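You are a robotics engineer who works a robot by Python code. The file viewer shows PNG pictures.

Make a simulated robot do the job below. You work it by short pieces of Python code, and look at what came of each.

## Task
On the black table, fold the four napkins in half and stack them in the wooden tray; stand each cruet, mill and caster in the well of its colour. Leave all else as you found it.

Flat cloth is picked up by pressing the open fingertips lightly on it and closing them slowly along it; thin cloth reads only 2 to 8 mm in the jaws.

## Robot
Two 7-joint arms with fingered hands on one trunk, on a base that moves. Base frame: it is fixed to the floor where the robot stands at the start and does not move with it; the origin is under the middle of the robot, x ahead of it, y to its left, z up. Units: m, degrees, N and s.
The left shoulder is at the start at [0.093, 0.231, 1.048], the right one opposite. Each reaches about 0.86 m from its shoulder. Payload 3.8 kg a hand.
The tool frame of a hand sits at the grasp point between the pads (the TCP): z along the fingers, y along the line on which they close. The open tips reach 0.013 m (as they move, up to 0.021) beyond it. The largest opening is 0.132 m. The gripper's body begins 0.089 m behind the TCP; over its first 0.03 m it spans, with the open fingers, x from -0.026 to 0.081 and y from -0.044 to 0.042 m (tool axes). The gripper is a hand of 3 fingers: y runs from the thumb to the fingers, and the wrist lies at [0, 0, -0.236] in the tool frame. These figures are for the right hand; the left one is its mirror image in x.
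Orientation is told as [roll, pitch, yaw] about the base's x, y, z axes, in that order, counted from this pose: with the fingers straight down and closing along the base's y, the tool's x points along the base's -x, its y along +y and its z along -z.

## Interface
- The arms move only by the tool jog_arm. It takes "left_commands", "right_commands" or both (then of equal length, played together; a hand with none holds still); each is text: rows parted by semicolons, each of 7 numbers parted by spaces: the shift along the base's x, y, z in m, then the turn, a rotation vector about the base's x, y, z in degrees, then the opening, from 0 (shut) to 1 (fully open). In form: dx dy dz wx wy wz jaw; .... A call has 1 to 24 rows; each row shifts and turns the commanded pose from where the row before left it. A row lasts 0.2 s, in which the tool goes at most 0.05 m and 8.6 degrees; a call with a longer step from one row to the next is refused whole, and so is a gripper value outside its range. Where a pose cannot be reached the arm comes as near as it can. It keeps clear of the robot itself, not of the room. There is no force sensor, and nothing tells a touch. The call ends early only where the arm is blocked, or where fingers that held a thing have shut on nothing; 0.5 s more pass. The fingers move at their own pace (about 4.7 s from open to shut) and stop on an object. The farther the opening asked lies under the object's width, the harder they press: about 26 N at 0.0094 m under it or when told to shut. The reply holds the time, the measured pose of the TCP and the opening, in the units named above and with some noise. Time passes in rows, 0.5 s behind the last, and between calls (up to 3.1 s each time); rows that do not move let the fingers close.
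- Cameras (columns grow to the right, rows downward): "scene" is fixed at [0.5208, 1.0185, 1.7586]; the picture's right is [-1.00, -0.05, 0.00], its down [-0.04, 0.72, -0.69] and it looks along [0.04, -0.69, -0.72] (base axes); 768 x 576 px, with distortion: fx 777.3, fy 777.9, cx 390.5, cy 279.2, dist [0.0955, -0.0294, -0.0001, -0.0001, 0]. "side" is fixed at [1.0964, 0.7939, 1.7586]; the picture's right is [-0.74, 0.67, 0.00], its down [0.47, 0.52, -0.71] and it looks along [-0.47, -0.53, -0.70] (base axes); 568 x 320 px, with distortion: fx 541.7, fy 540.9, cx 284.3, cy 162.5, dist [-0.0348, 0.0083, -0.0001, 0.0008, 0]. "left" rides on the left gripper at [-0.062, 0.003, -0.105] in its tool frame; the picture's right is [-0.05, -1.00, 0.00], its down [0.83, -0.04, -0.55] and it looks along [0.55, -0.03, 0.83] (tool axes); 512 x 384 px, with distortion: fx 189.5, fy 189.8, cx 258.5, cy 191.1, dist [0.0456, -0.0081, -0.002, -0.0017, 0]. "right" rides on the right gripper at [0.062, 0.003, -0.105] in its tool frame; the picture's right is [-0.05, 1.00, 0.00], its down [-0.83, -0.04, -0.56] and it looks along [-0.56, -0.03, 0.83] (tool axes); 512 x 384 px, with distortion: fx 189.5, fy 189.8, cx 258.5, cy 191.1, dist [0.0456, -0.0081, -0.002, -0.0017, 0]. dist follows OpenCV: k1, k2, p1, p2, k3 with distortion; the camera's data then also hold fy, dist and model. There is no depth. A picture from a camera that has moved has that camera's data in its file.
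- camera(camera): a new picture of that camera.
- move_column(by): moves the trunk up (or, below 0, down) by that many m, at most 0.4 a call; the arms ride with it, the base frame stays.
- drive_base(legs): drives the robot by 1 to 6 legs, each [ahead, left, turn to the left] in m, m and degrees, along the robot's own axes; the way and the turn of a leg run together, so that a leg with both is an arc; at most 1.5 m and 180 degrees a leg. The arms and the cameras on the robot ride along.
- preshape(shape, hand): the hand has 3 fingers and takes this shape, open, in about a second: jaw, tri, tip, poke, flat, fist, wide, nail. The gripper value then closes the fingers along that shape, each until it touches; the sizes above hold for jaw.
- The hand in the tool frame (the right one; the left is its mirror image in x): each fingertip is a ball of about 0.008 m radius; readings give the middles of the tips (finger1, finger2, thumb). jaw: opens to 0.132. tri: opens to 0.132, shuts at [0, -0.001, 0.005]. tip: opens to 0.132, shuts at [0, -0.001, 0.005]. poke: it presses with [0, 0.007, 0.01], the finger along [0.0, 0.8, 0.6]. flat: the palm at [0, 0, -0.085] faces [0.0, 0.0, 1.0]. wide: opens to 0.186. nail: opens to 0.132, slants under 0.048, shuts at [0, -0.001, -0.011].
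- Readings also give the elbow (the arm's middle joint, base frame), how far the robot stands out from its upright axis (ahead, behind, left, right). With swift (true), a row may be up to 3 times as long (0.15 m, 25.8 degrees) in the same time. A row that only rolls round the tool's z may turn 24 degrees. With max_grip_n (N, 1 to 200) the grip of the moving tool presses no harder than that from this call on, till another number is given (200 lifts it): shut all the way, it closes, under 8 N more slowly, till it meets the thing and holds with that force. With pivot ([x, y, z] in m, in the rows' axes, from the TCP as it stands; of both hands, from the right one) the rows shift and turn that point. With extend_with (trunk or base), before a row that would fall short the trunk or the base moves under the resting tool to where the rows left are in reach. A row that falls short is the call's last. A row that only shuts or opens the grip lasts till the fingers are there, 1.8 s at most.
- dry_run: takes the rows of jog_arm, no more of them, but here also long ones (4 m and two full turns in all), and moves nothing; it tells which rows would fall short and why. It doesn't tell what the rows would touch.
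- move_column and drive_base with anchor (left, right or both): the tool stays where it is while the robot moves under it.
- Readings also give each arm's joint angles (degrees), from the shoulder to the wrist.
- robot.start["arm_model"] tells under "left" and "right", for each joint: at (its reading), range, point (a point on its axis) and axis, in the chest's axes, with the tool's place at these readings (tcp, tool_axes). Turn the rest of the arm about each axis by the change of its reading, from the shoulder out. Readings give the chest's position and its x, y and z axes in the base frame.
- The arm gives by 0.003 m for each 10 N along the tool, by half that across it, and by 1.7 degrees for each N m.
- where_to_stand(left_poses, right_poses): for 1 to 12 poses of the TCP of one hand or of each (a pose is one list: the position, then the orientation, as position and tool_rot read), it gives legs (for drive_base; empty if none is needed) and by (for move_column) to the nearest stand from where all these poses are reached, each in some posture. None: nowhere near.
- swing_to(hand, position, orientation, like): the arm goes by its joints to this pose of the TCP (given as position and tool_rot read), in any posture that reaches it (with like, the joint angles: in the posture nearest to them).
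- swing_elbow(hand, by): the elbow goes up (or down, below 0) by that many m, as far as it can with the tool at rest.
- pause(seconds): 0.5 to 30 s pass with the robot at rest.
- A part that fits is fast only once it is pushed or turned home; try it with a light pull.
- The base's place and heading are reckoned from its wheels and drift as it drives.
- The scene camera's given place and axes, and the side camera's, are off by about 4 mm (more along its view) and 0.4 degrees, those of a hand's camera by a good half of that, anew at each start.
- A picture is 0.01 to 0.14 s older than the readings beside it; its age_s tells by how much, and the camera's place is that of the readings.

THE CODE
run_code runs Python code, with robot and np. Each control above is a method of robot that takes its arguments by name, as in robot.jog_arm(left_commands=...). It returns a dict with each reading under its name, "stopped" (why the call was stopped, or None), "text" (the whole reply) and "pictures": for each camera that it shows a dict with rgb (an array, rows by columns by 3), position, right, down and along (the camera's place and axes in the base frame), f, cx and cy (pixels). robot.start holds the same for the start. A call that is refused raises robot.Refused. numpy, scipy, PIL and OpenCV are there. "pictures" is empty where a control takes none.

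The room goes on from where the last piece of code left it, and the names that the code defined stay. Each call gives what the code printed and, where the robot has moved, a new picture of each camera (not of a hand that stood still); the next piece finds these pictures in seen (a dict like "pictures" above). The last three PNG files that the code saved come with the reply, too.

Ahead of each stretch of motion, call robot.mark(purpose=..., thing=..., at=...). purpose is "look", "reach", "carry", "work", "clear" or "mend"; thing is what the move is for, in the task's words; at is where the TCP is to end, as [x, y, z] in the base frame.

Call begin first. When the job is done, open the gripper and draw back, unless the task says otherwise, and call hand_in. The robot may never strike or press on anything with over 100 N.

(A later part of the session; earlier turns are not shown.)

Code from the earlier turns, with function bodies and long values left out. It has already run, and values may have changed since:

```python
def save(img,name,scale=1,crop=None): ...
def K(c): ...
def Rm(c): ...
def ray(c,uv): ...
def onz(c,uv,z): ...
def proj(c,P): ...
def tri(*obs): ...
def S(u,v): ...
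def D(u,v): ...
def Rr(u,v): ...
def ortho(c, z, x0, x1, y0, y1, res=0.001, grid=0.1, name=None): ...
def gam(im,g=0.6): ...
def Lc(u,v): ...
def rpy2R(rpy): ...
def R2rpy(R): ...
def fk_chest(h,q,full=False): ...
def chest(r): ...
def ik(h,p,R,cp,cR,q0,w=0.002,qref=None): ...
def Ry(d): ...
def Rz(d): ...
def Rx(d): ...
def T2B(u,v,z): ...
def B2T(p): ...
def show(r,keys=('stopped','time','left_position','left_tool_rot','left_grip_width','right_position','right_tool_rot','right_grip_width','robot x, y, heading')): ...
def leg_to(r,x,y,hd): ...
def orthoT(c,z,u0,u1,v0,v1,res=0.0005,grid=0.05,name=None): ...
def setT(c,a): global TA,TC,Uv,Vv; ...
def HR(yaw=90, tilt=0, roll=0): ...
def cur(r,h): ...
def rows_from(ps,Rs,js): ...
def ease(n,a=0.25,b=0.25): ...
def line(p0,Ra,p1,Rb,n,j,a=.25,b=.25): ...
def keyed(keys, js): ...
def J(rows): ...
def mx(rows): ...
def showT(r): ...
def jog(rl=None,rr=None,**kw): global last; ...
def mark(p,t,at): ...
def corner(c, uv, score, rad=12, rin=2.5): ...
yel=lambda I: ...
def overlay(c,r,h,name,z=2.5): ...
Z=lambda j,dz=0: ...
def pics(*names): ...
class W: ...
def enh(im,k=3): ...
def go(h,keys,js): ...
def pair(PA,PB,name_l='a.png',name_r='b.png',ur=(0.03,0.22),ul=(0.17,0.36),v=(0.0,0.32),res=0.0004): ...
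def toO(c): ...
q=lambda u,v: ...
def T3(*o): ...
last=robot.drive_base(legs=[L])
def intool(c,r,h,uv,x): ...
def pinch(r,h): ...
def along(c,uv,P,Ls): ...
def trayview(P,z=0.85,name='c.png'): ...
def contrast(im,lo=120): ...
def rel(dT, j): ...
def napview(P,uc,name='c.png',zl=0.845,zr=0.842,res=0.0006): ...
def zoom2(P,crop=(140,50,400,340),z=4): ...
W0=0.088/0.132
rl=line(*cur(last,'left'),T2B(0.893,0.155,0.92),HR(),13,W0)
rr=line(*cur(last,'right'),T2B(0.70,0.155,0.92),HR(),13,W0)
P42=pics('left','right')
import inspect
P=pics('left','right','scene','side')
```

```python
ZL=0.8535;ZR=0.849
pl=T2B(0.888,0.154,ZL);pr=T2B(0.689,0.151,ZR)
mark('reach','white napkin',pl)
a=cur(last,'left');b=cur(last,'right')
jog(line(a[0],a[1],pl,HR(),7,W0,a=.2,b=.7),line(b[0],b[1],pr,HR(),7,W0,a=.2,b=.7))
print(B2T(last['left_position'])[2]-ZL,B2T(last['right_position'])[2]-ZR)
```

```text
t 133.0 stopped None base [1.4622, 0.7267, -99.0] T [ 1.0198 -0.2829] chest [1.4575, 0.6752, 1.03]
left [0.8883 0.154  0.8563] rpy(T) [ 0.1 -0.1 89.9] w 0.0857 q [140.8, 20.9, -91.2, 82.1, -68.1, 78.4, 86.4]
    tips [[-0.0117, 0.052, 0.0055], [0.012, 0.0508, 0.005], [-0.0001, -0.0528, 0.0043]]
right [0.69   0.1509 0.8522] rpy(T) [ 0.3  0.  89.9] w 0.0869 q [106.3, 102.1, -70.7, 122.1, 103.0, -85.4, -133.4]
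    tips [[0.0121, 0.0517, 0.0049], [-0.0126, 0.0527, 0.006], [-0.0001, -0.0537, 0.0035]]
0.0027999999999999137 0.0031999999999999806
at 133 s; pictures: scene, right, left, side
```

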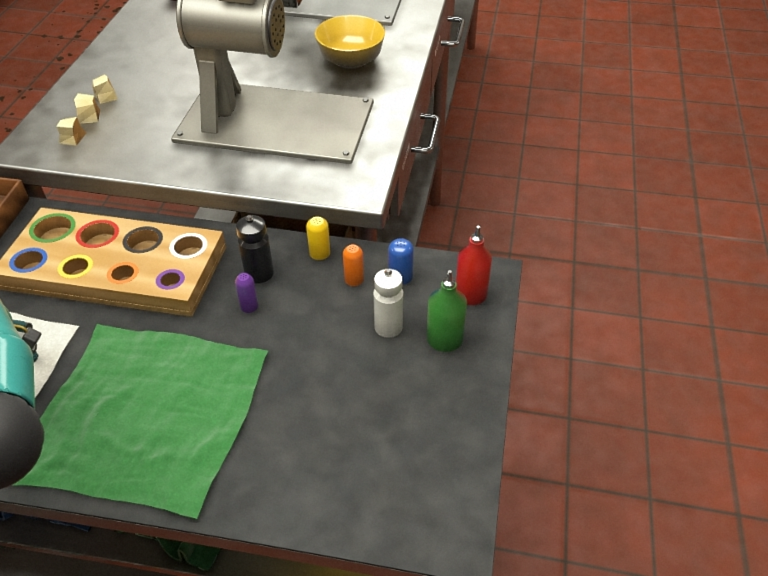

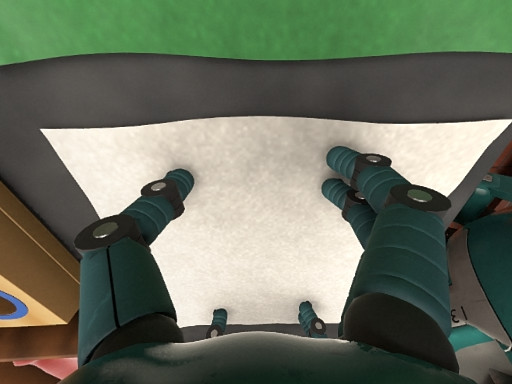

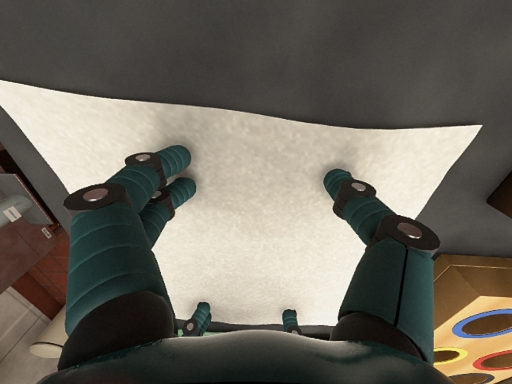

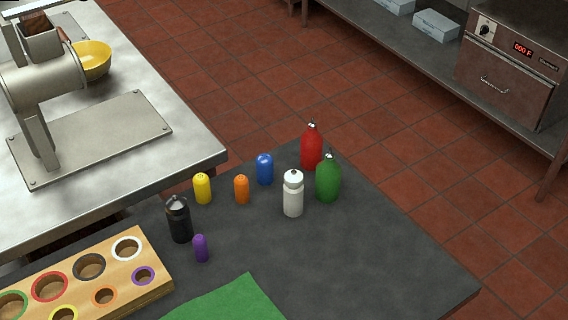

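```python
mark('work','white napkin',pl)
jog([Z(0)]*3,[Z(0)]*3)
P=pics('left','right'); napview(P,0.79)
```

```text
t 136.8 stopped None base [1.4622, 0.7267, -99.0] T [ 1.0198 -0.2829] chest [1.4573, 0.6752, 1.0299]
left [0.8882 0.1541 0.8571] rpy(T) [-0.1 -0.2 89.9] w 0.0089 q [141.0, 21.0, -91.2, 82.3, -68.2, 78.4, 86.6]
    tips [[-0.0123, 0.0064, 0.0034], [0.0116, 0.0074, 0.0029], [-0.0001, -0.005, -0.0008]]
right [0.6891 0.1507 0.85  ] rpy(T) [ 0.2  0.  90. ] w 0.0125 q [106.0, 102.3, -70.8, 122.3, 102.7, -84.9, -133.4]
    tips [[0.0123, 0.006, 0.0006], [-0.0114, 0.0037, 0.0019], [0.0006, -0.0062, -0.0007]]
at 137 s; pictures: scene, right, left, side, c.png
```

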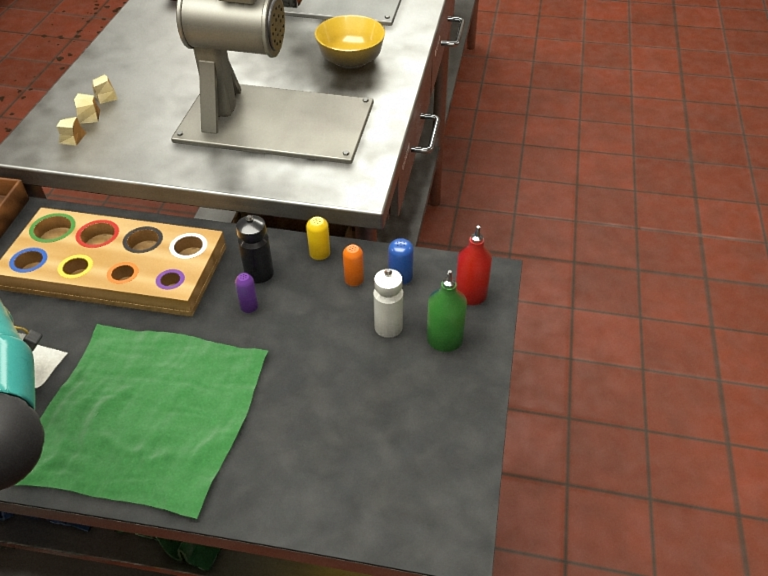

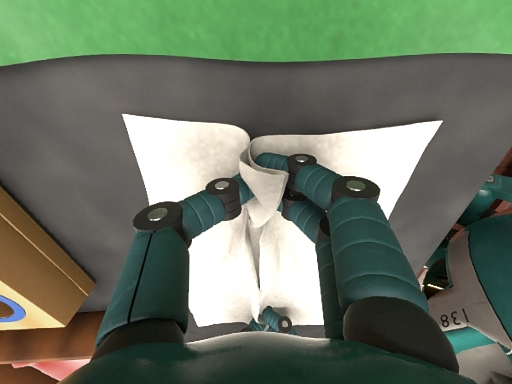

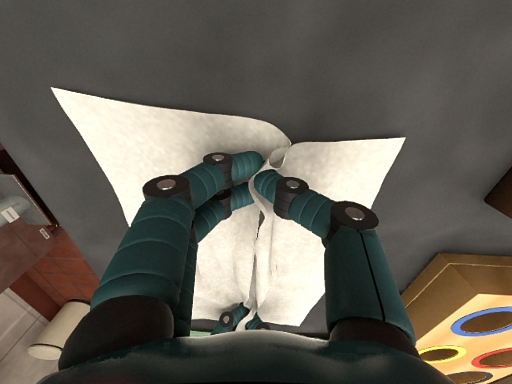

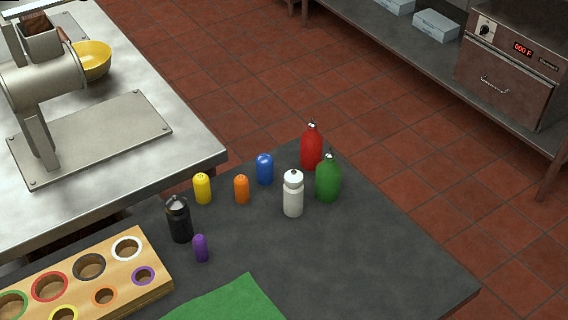

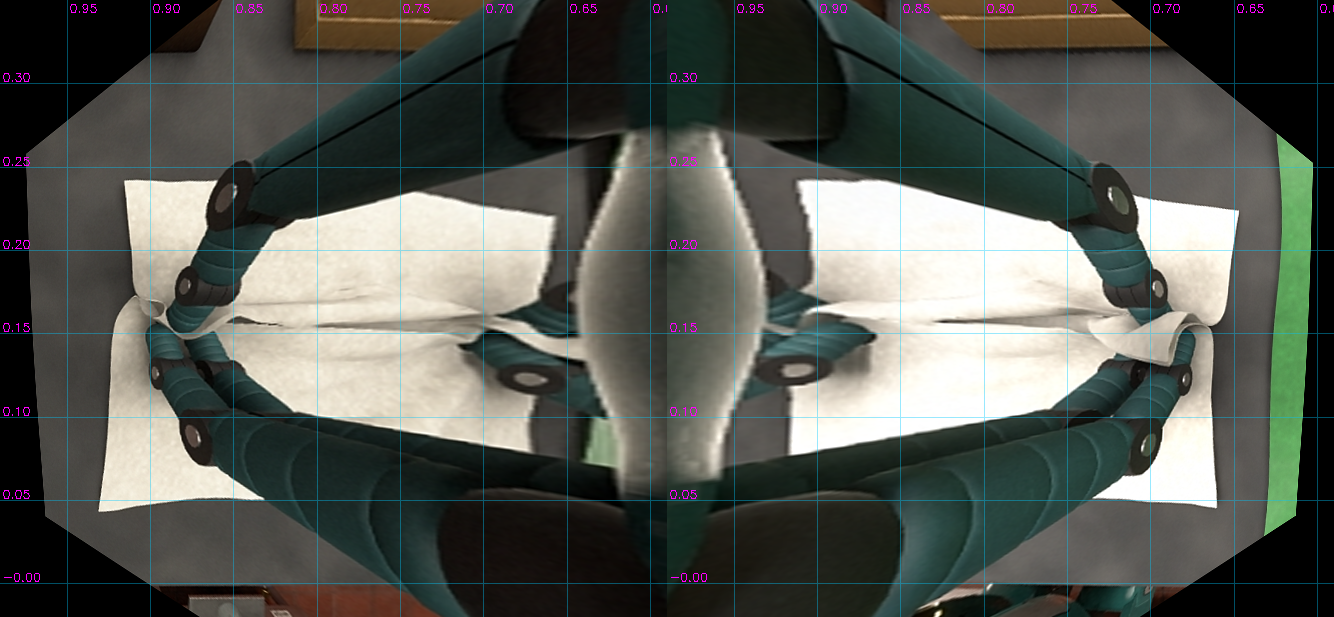

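```python
kl=[(3,(0.888,0.156,0.895),HR()),(8,(0.94,0.20,1.02),HR(tilt=5)),(15,(1.10,0.39,1.055),HR(tilt=22)),(21,(1.148,0.50,1.02),HR(tilt=32))]
kr=[(3,(0.691,0.153,0.890),HR()),(8,(0.75,0.20,1.015),HR(tilt=5)),(15,(0.912,0.39,1.05),HR(tilt=22)),(21,(0.960,0.503,1.013),HR(tilt=32))]
rl=go('left',kl,0);rr=go('right',kr,0)
print(mx(rl),mx(rr))
d=robot.dry_run(left_commands=J(rl),right_commands=J(rr));print(d['text'][:700])
```

```text
(21, np.float64(0.0426), np.float64(2.8)) (21, np.float64(0.0425), np.float64(2.8))
every row is in reach
left fingertips at the last pose, as now bent (base frame): [[1.467, -0.065, 1.011], [1.444, -0.06, 1.01], [1.454, -0.07, 1.02]]
right fingertips at the last pose, as now bent (base frame): [[1.258, -0.032, 1.008], [1.282, -0.038, 1.008], [1.269, -0.043, 1.016]]
at 137 s; pictures: scene, side
```

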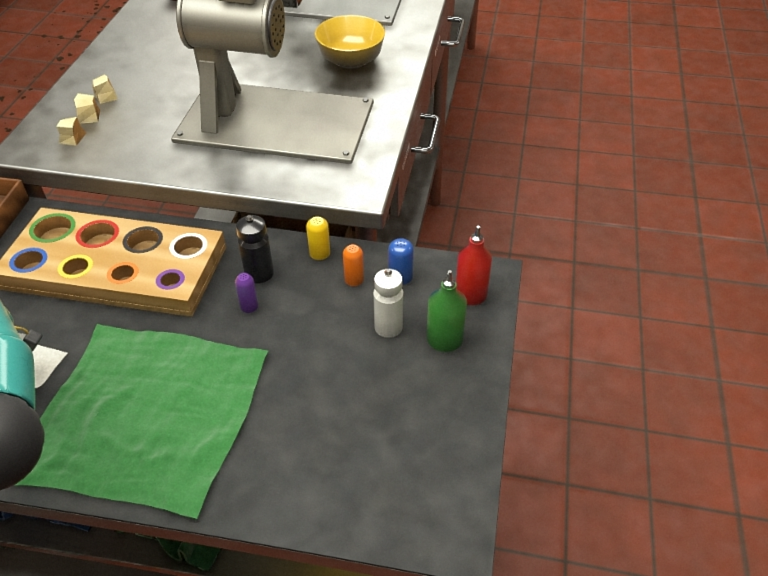

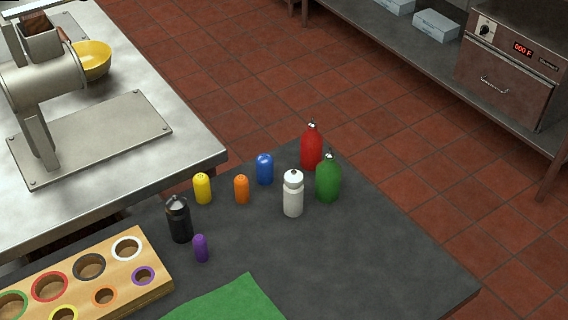

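```python
mark('carry','white napkin',T2B(1.148,0.50,1.02))
jog(rl,rr)
P43=pics('left','right'); zoom2(P43,(100,20,420,340),3); trayview(P43,0.86)
```

```text
t 141.6 stopped None base [1.4622, 0.7267, -99.0] T [ 1.0198 -0.2829] chest [1.4571, 0.6745, 1.0291]
left [1.148 0.5   1.016] rpy(T) [-31.8  -0.1  90.1] w 0.0065 q [139.3, 39.2, -91.0, 42.4, -86.4, 73.1, 33.6]
    tips [[-0.0121, 0.0052, 0.0035], [0.012, 0.0051, 0.003], [-0.0001, -0.005, -0.0008]]
right [0.9599 0.5038 1.0123] rpy(T) [-32.   -0.1  89.8] w 0.0077 q [134.8, 30.9, -73.4, 34.8, 77.0, -79.2, -145.1]
    tips [[0.0123, 0.0055, 0.0019], [-0.0127, 0.0039, 0.004], [0.0002, -0.0056, 0.0004]]
at 142 s; pictures: scene, right, left, side, a.png, b.png, c.png
```

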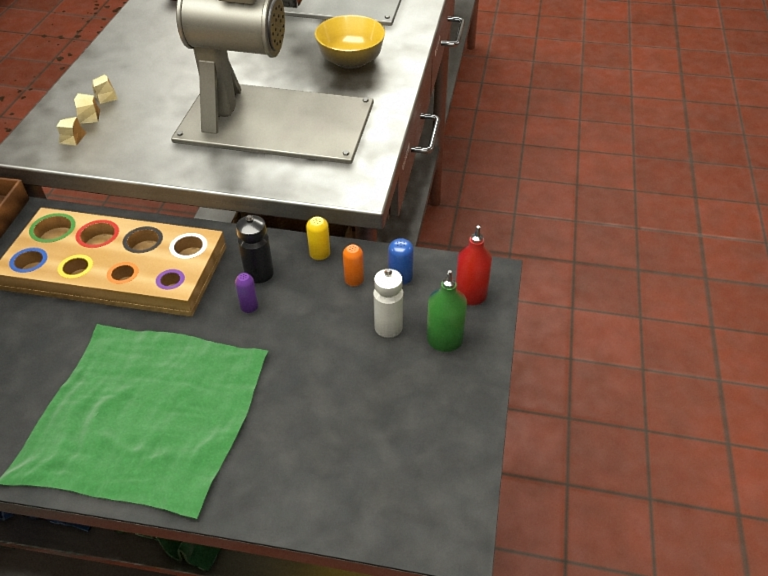

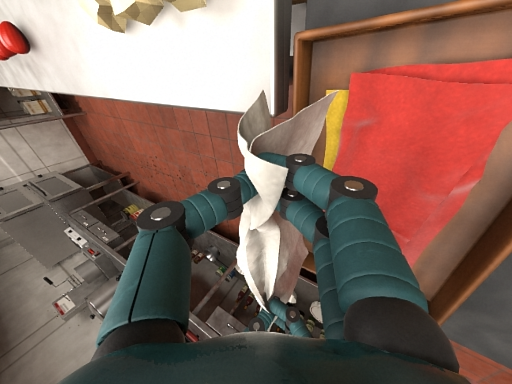

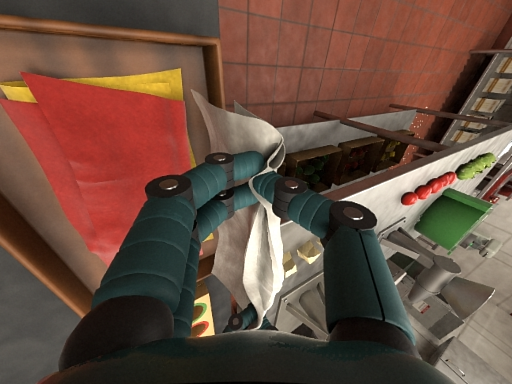

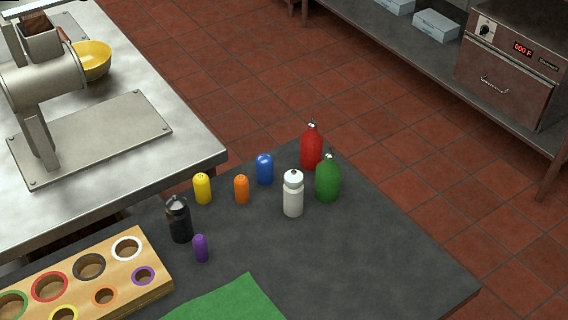

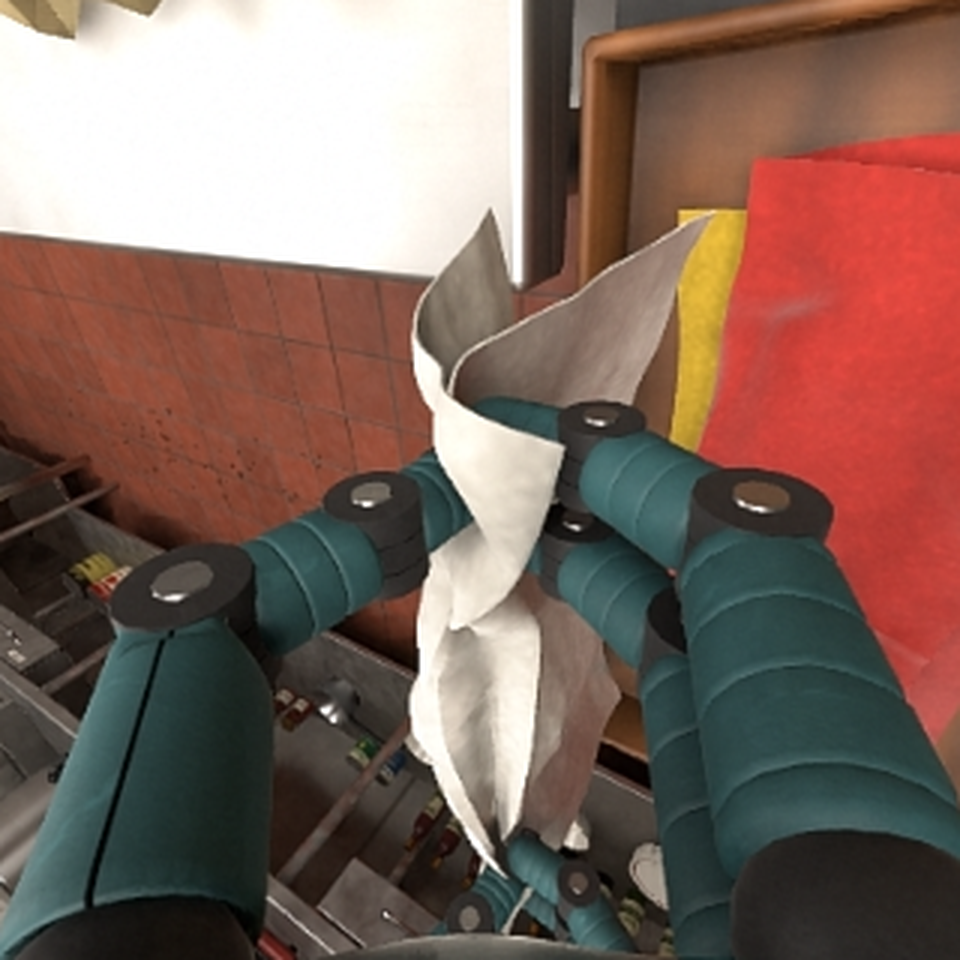

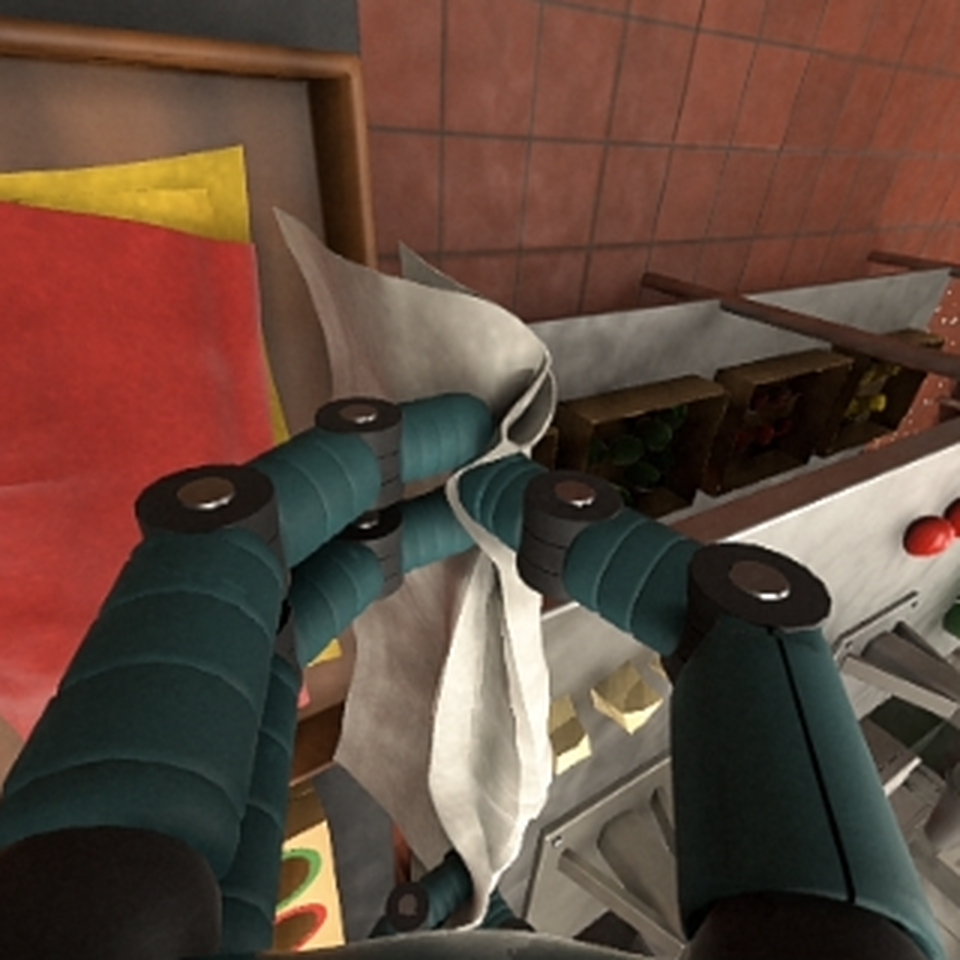

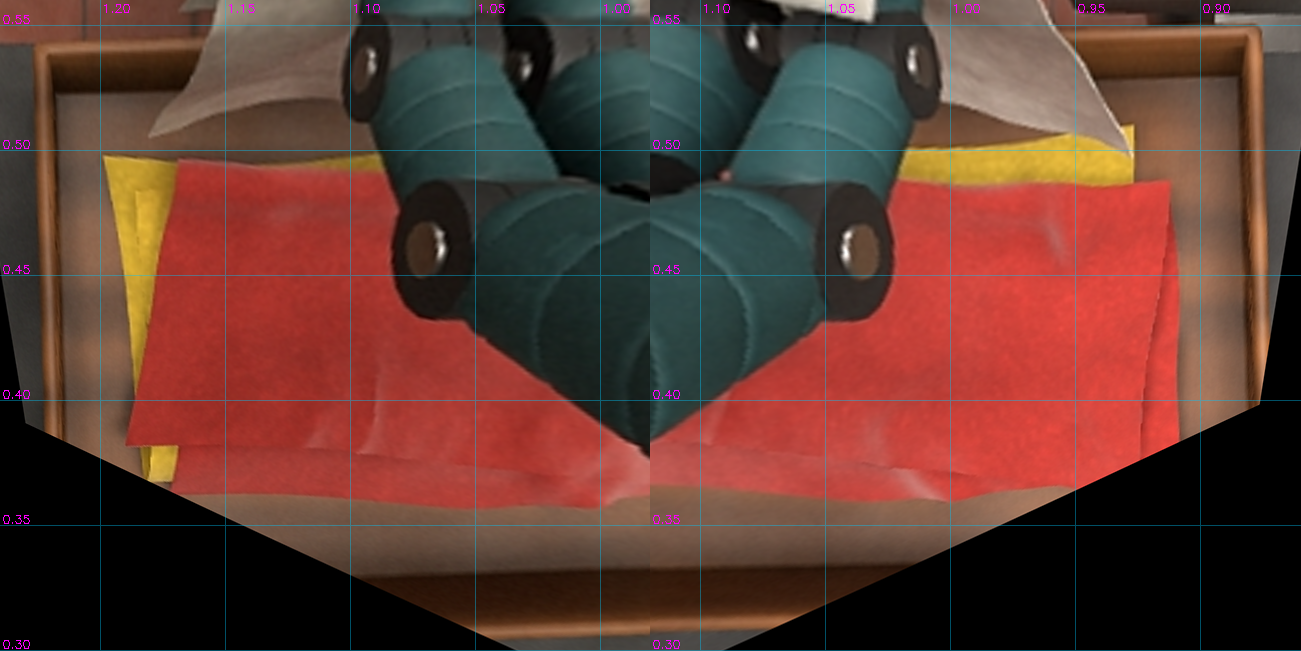

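```python
def cornerD(P,h,uv,D):
    c=P[h]; o=np.array(c['position']); d=ray(c,*uv) if len(inspect.signature(ray).parameters)>=3 else ray(c,uv)
    return d
```

```text
at 142 s; pictures: none, as the robot has not moved
```

```python
def cD(P,h,uv,D):
    o,d=ray(P[h],uv); p=pinch(last,h); w=o-p; b=w@d; c=w@w-D*D; disc=b*b-c
    t=-b+np.sqrt(max(disc,0)); return B2T(o+t*d)
for h,n,uv,D in [('right','near',(337,91),0.109),('right','far',(263.3,89.3),0.082),('left','near',(191.7,89.3),0.116),('left','far',(234,100.3),0.090)]:
    print(h,n,cD(P43,h,uv,D))
```

```text
right near [0.9216 0.4871 0.9107]
right far [0.9158 0.5363 0.9494]
left near [1.1854 0.4942 0.9053]
left far [1.1804 0.5221 0.9338]
at 142 s; pictures: none, as the robot has not moved
```

```python
rl=go('left',[(4,(1.148,0.503,0.972),HR(tilt=32)),(8,(1.148,0.480,0.953),HR(tilt=32))],0)
rr=go('right',[(4,(0.960,0.508,0.962),HR(tilt=32)),(8,(0.960,0.479,0.940),HR(tilt=32))],0)
mark('carry','white napkin',T2B(1.148,0.41,0.89))
jog(rl,rr)
P44=pics('left','right'); zoom2(P44,(100,20,420,340),3); trayview(P44,0.86)
```

```text
t 144.5 stopped None base [1.4622, 0.7267, -99.0] T [ 1.0198 -0.2829] chest [1.4571, 0.6745, 1.0287]
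left [1.1478 0.4799 0.9537] rpy(T) [-32.    0.4  90.2] w 0.0065 q [136.6, 46.4, -95.7, 61.1, -89.1, 65.9, 46.1]
    tips [[-0.0121, 0.0052, 0.0035], [0.012, 0.0051, 0.003], [-0.0001, -0.005, -0.0008]]
right [0.9606 0.4789 0.9396] rpy(T) [-31.9  -0.1  90.4] w 0.0077 q [127.6, 40.0, -76.6, 58.8, 74.5, -75.7, -130.5]
    tips [[0.0123, 0.0055, 0.0019], [-0.0127, 0.0039, 0.004], [0.0002, -0.0056, 0.0004]]
at 145 s; pictures: scene, right, left, side, a.png, b.png, c.png
```

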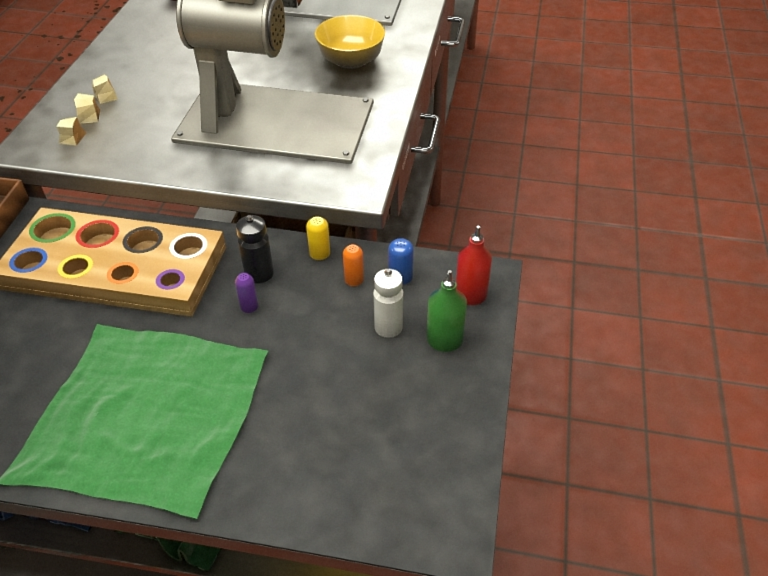

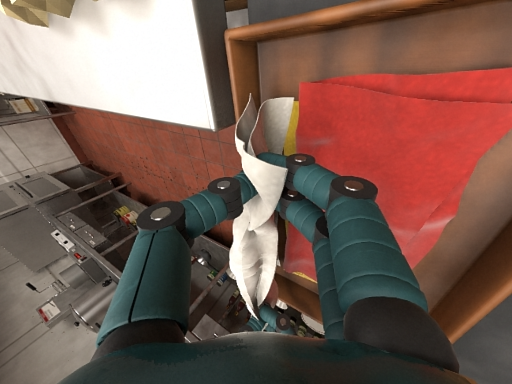

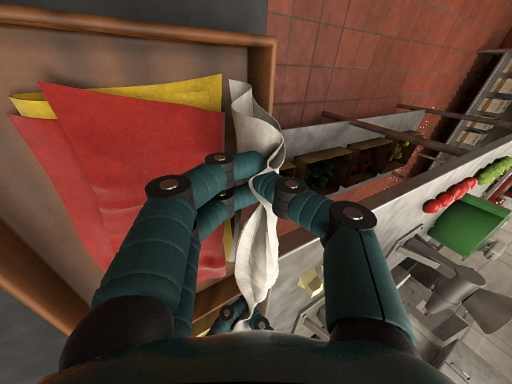

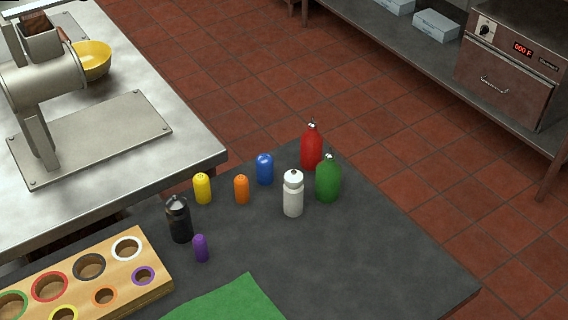

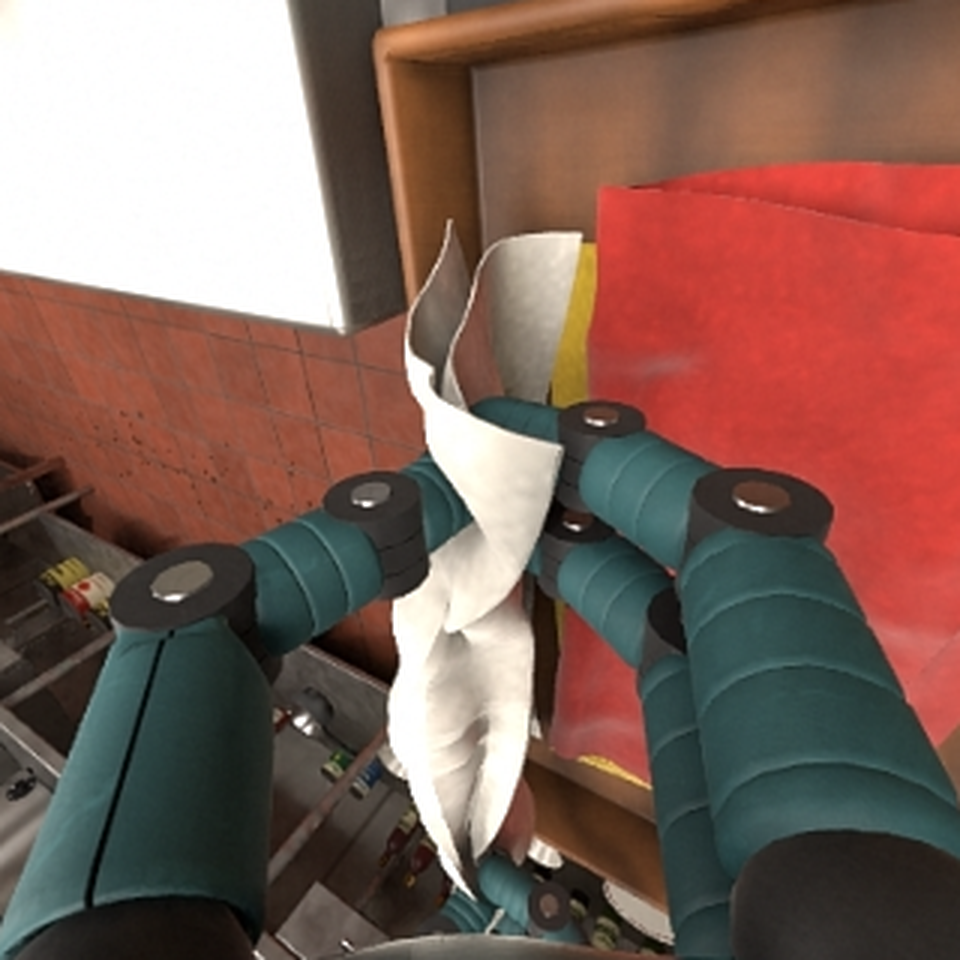

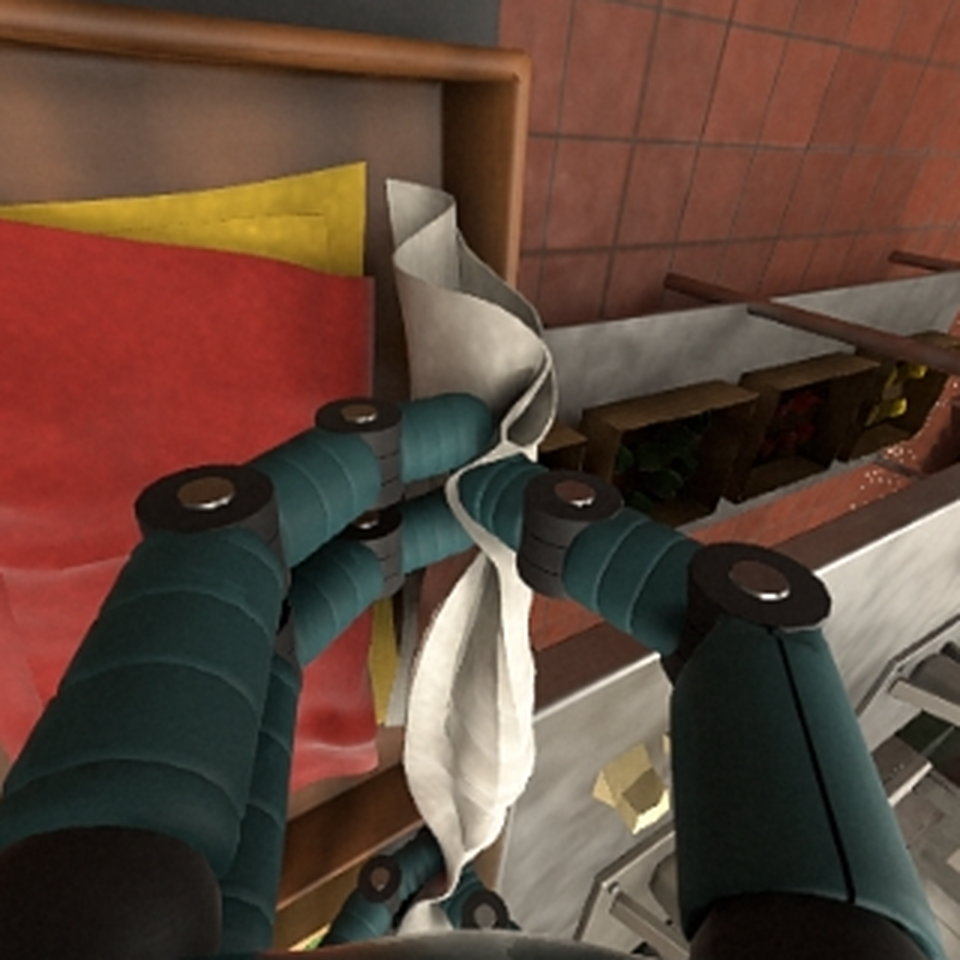

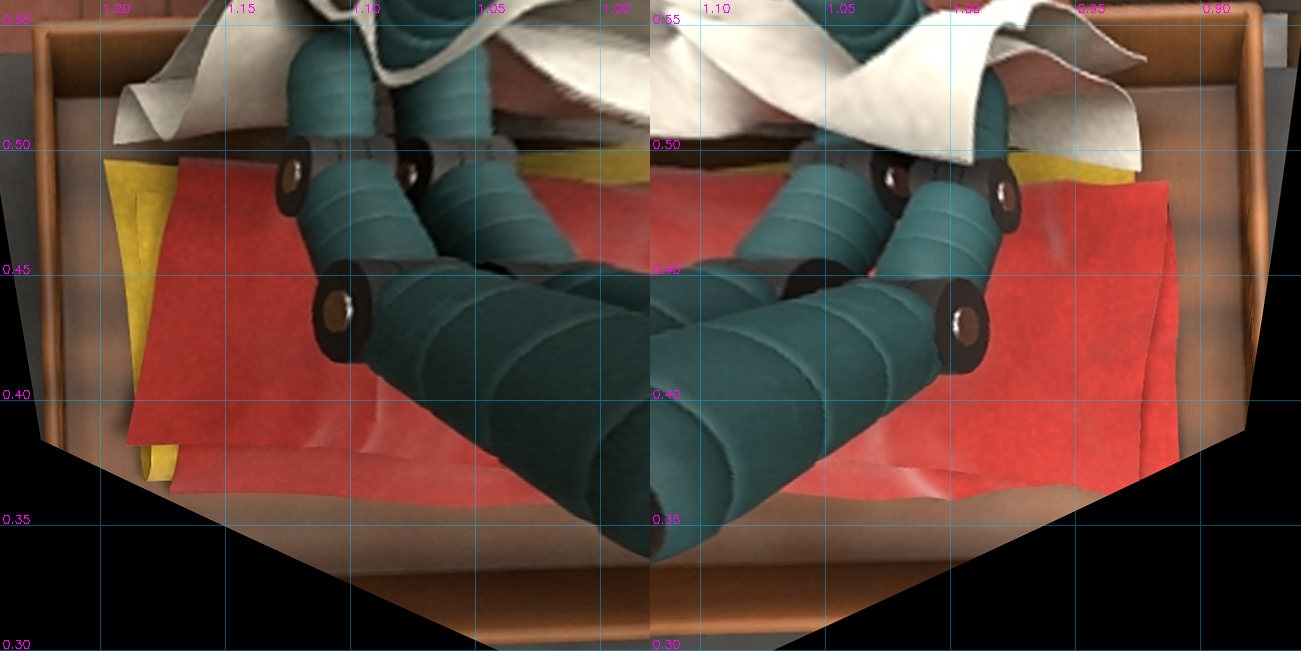

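```python
rl=go('left',[(5,(1.146,0.450,0.965),HR(tilt=32))],0)
rr=go('right',[(5,(0.958,0.450,0.958),HR(tilt=32))],0)
jog(rl,rr)
P45=pics('left','right'); zoom2(P45,(100,20,420,340),3); trayview(P45,0.855)
```

```text
t 146.4 stopped None base [1.4622, 0.7267, -99.0] T [ 1.0198 -0.2829] chest [1.457, 0.6744, 1.0287]
left [1.1456 0.4496 0.9644] rpy(T) [-31.9  -0.1  89.7] w 0.0065 q [139.1, 50.8, -96.0, 71.3, -90.5, 67.6, 51.6]
    tips [[-0.0121, 0.0052, 0.0035], [0.012, 0.0051, 0.003], [-0.0001, -0.005, -0.0008]]
right [0.9572 0.4501 0.9586] rpy(T) [-32.   -0.1  89.8] w 0.0077 q [128.7, 44.5, -75.7, 68.7, 74.5, -79.5, -124.9]
    tips [[0.0123, 0.0055, 0.0019], [-0.0127, 0.0039, 0.004], [0.0002, -0.0056, 0.0004]]
at 146 s; pictures: scene, right, left, side, a.png, b.png, c.png
```

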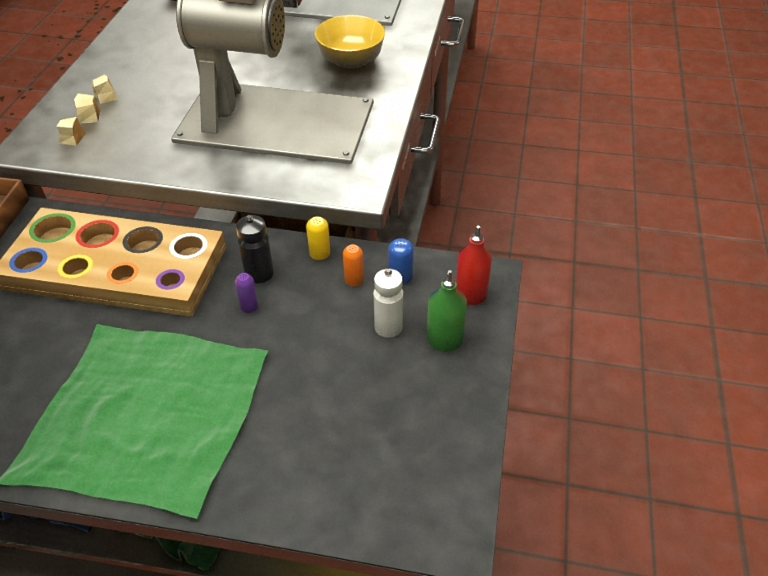

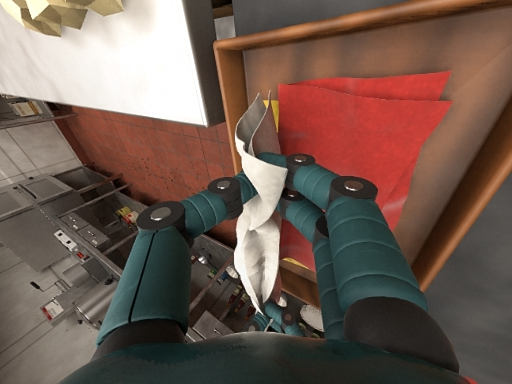

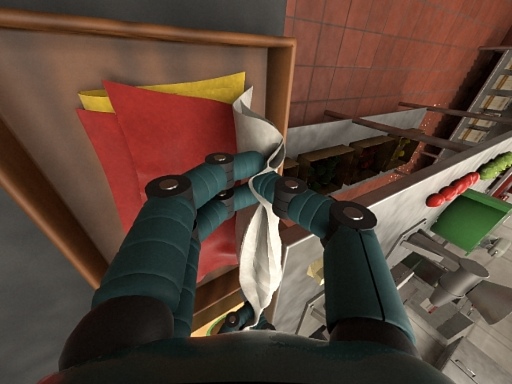

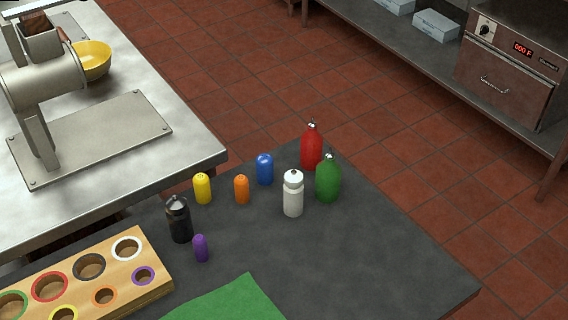

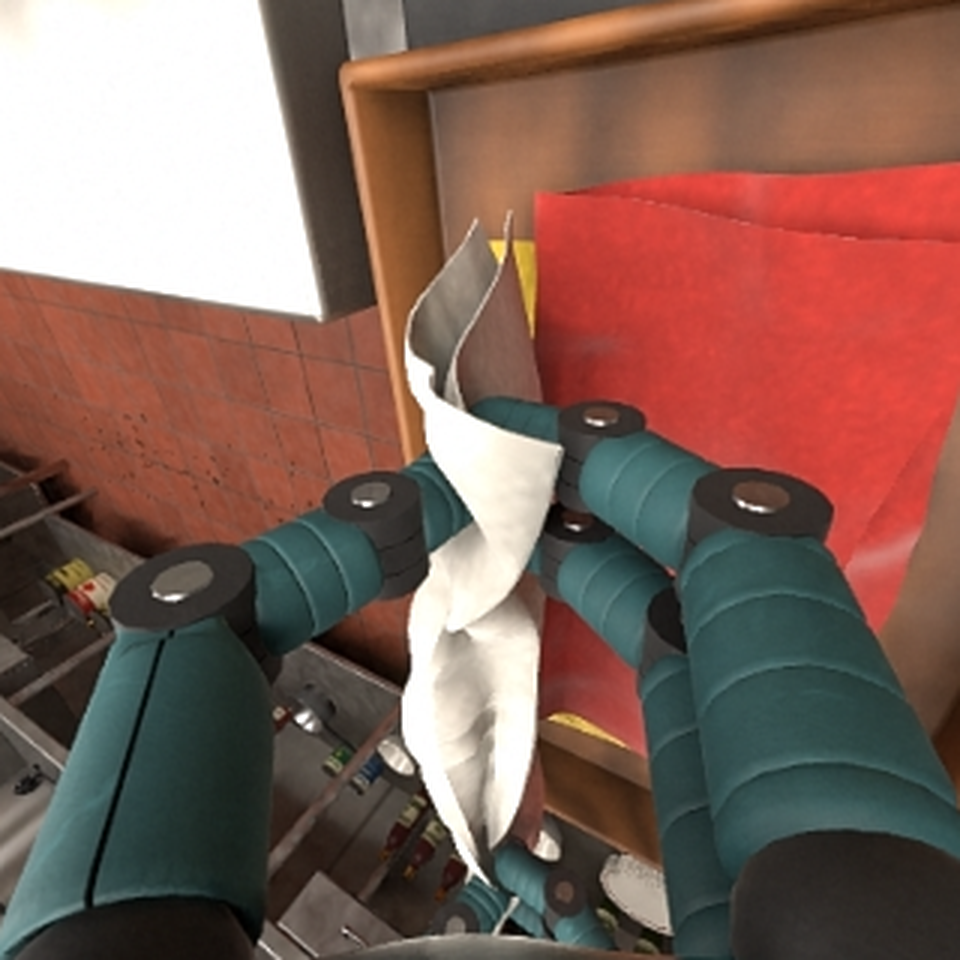

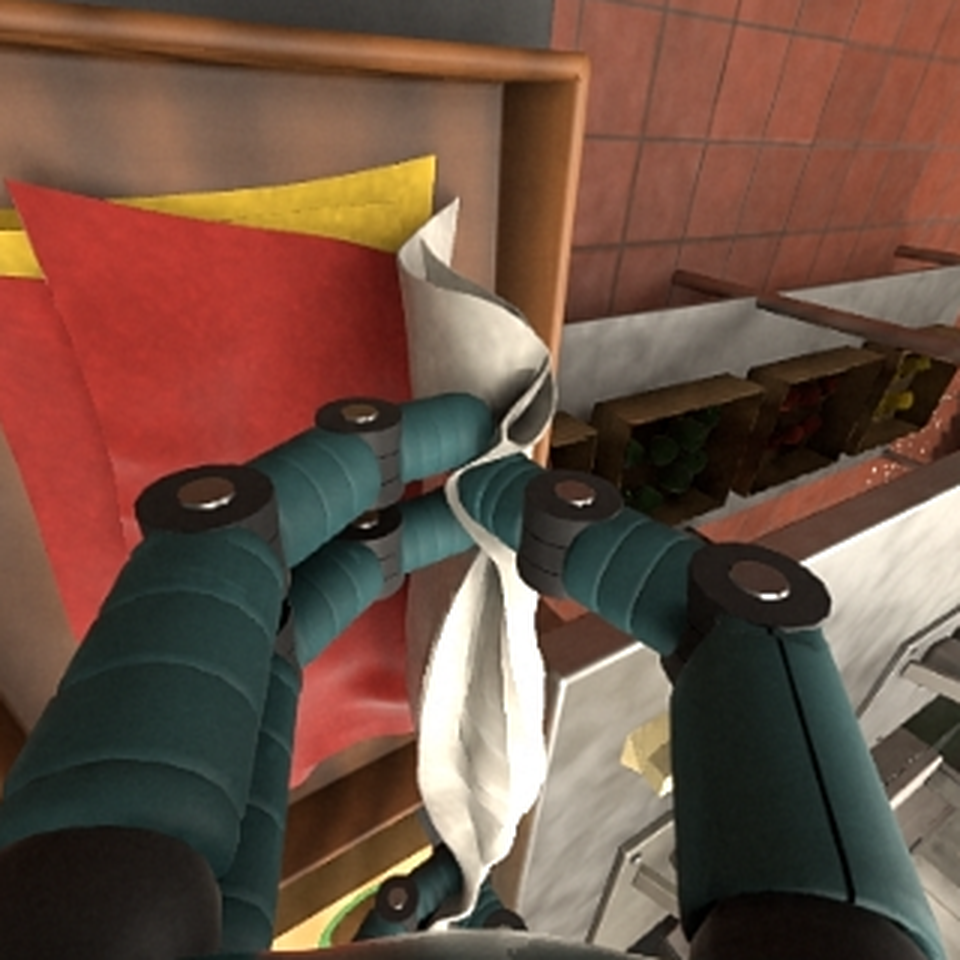

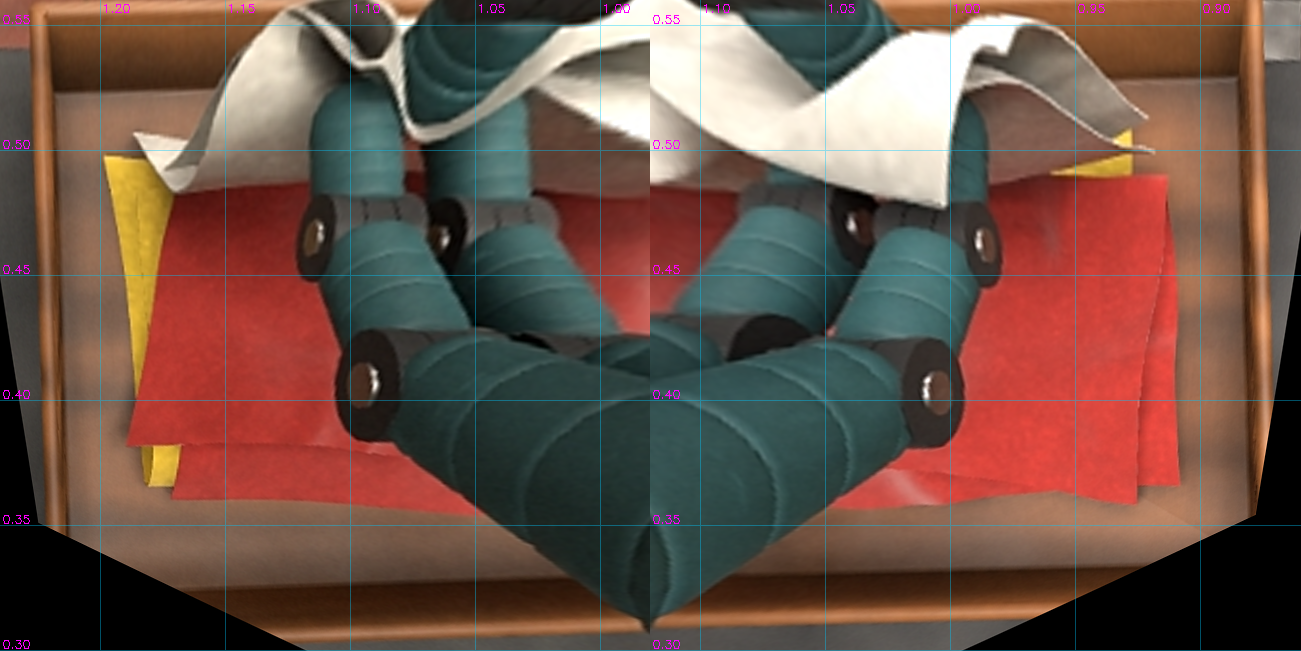

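```python
print(cD(P45,'right',(258.3,92.7),0.082),cD(P45,'left',(240,101.7),0.09))
rl=go('left',[(5,(1.146,0.468,0.938),HR(tilt=32))],0)
rr=go('right',[(5,(0.957,0.462,0.920),HR(tilt=32))],0)
jog(rl,rr)
P46=pics('left','right'); zoom2(P46,(100,20,420,340),3); trayview(P46,0.855)
```

```text
[0.9155 0.4869 0.8964] [1.1772 0.4776 0.8836]
t 148.0 stopped None base [1.4622, 0.7267, -99.0] T [ 1.0198 -0.2829] chest [1.457, 0.6745, 1.0287]
left [1.1462 0.4688 0.9378] rpy(T) [-31.9  -0.1  90.1] w 0.0065 q [135.9, 47.9, -96.2, 66.3, -91.4, 65.2, 50.0]
    tips [[-0.0121, 0.0052, 0.0035], [0.012, 0.0051, 0.003], [-0.0001, -0.005, -0.0008]]
right [0.9566 0.4615 0.9193] rpy(T) [-31.9   0.   89.9] w 0.0077 q [125.2, 43.1, -76.4, 67.2, 72.1, -76.1, -124.9]
    tips [[0.0123, 0.0055, 0.0019], [-0.0127, 0.0039, 0.004], [0.0002, -0.0056, 0.0004]]
at 148 s; pictures: scene, right, left, side, a.png, b.png, c.png
```

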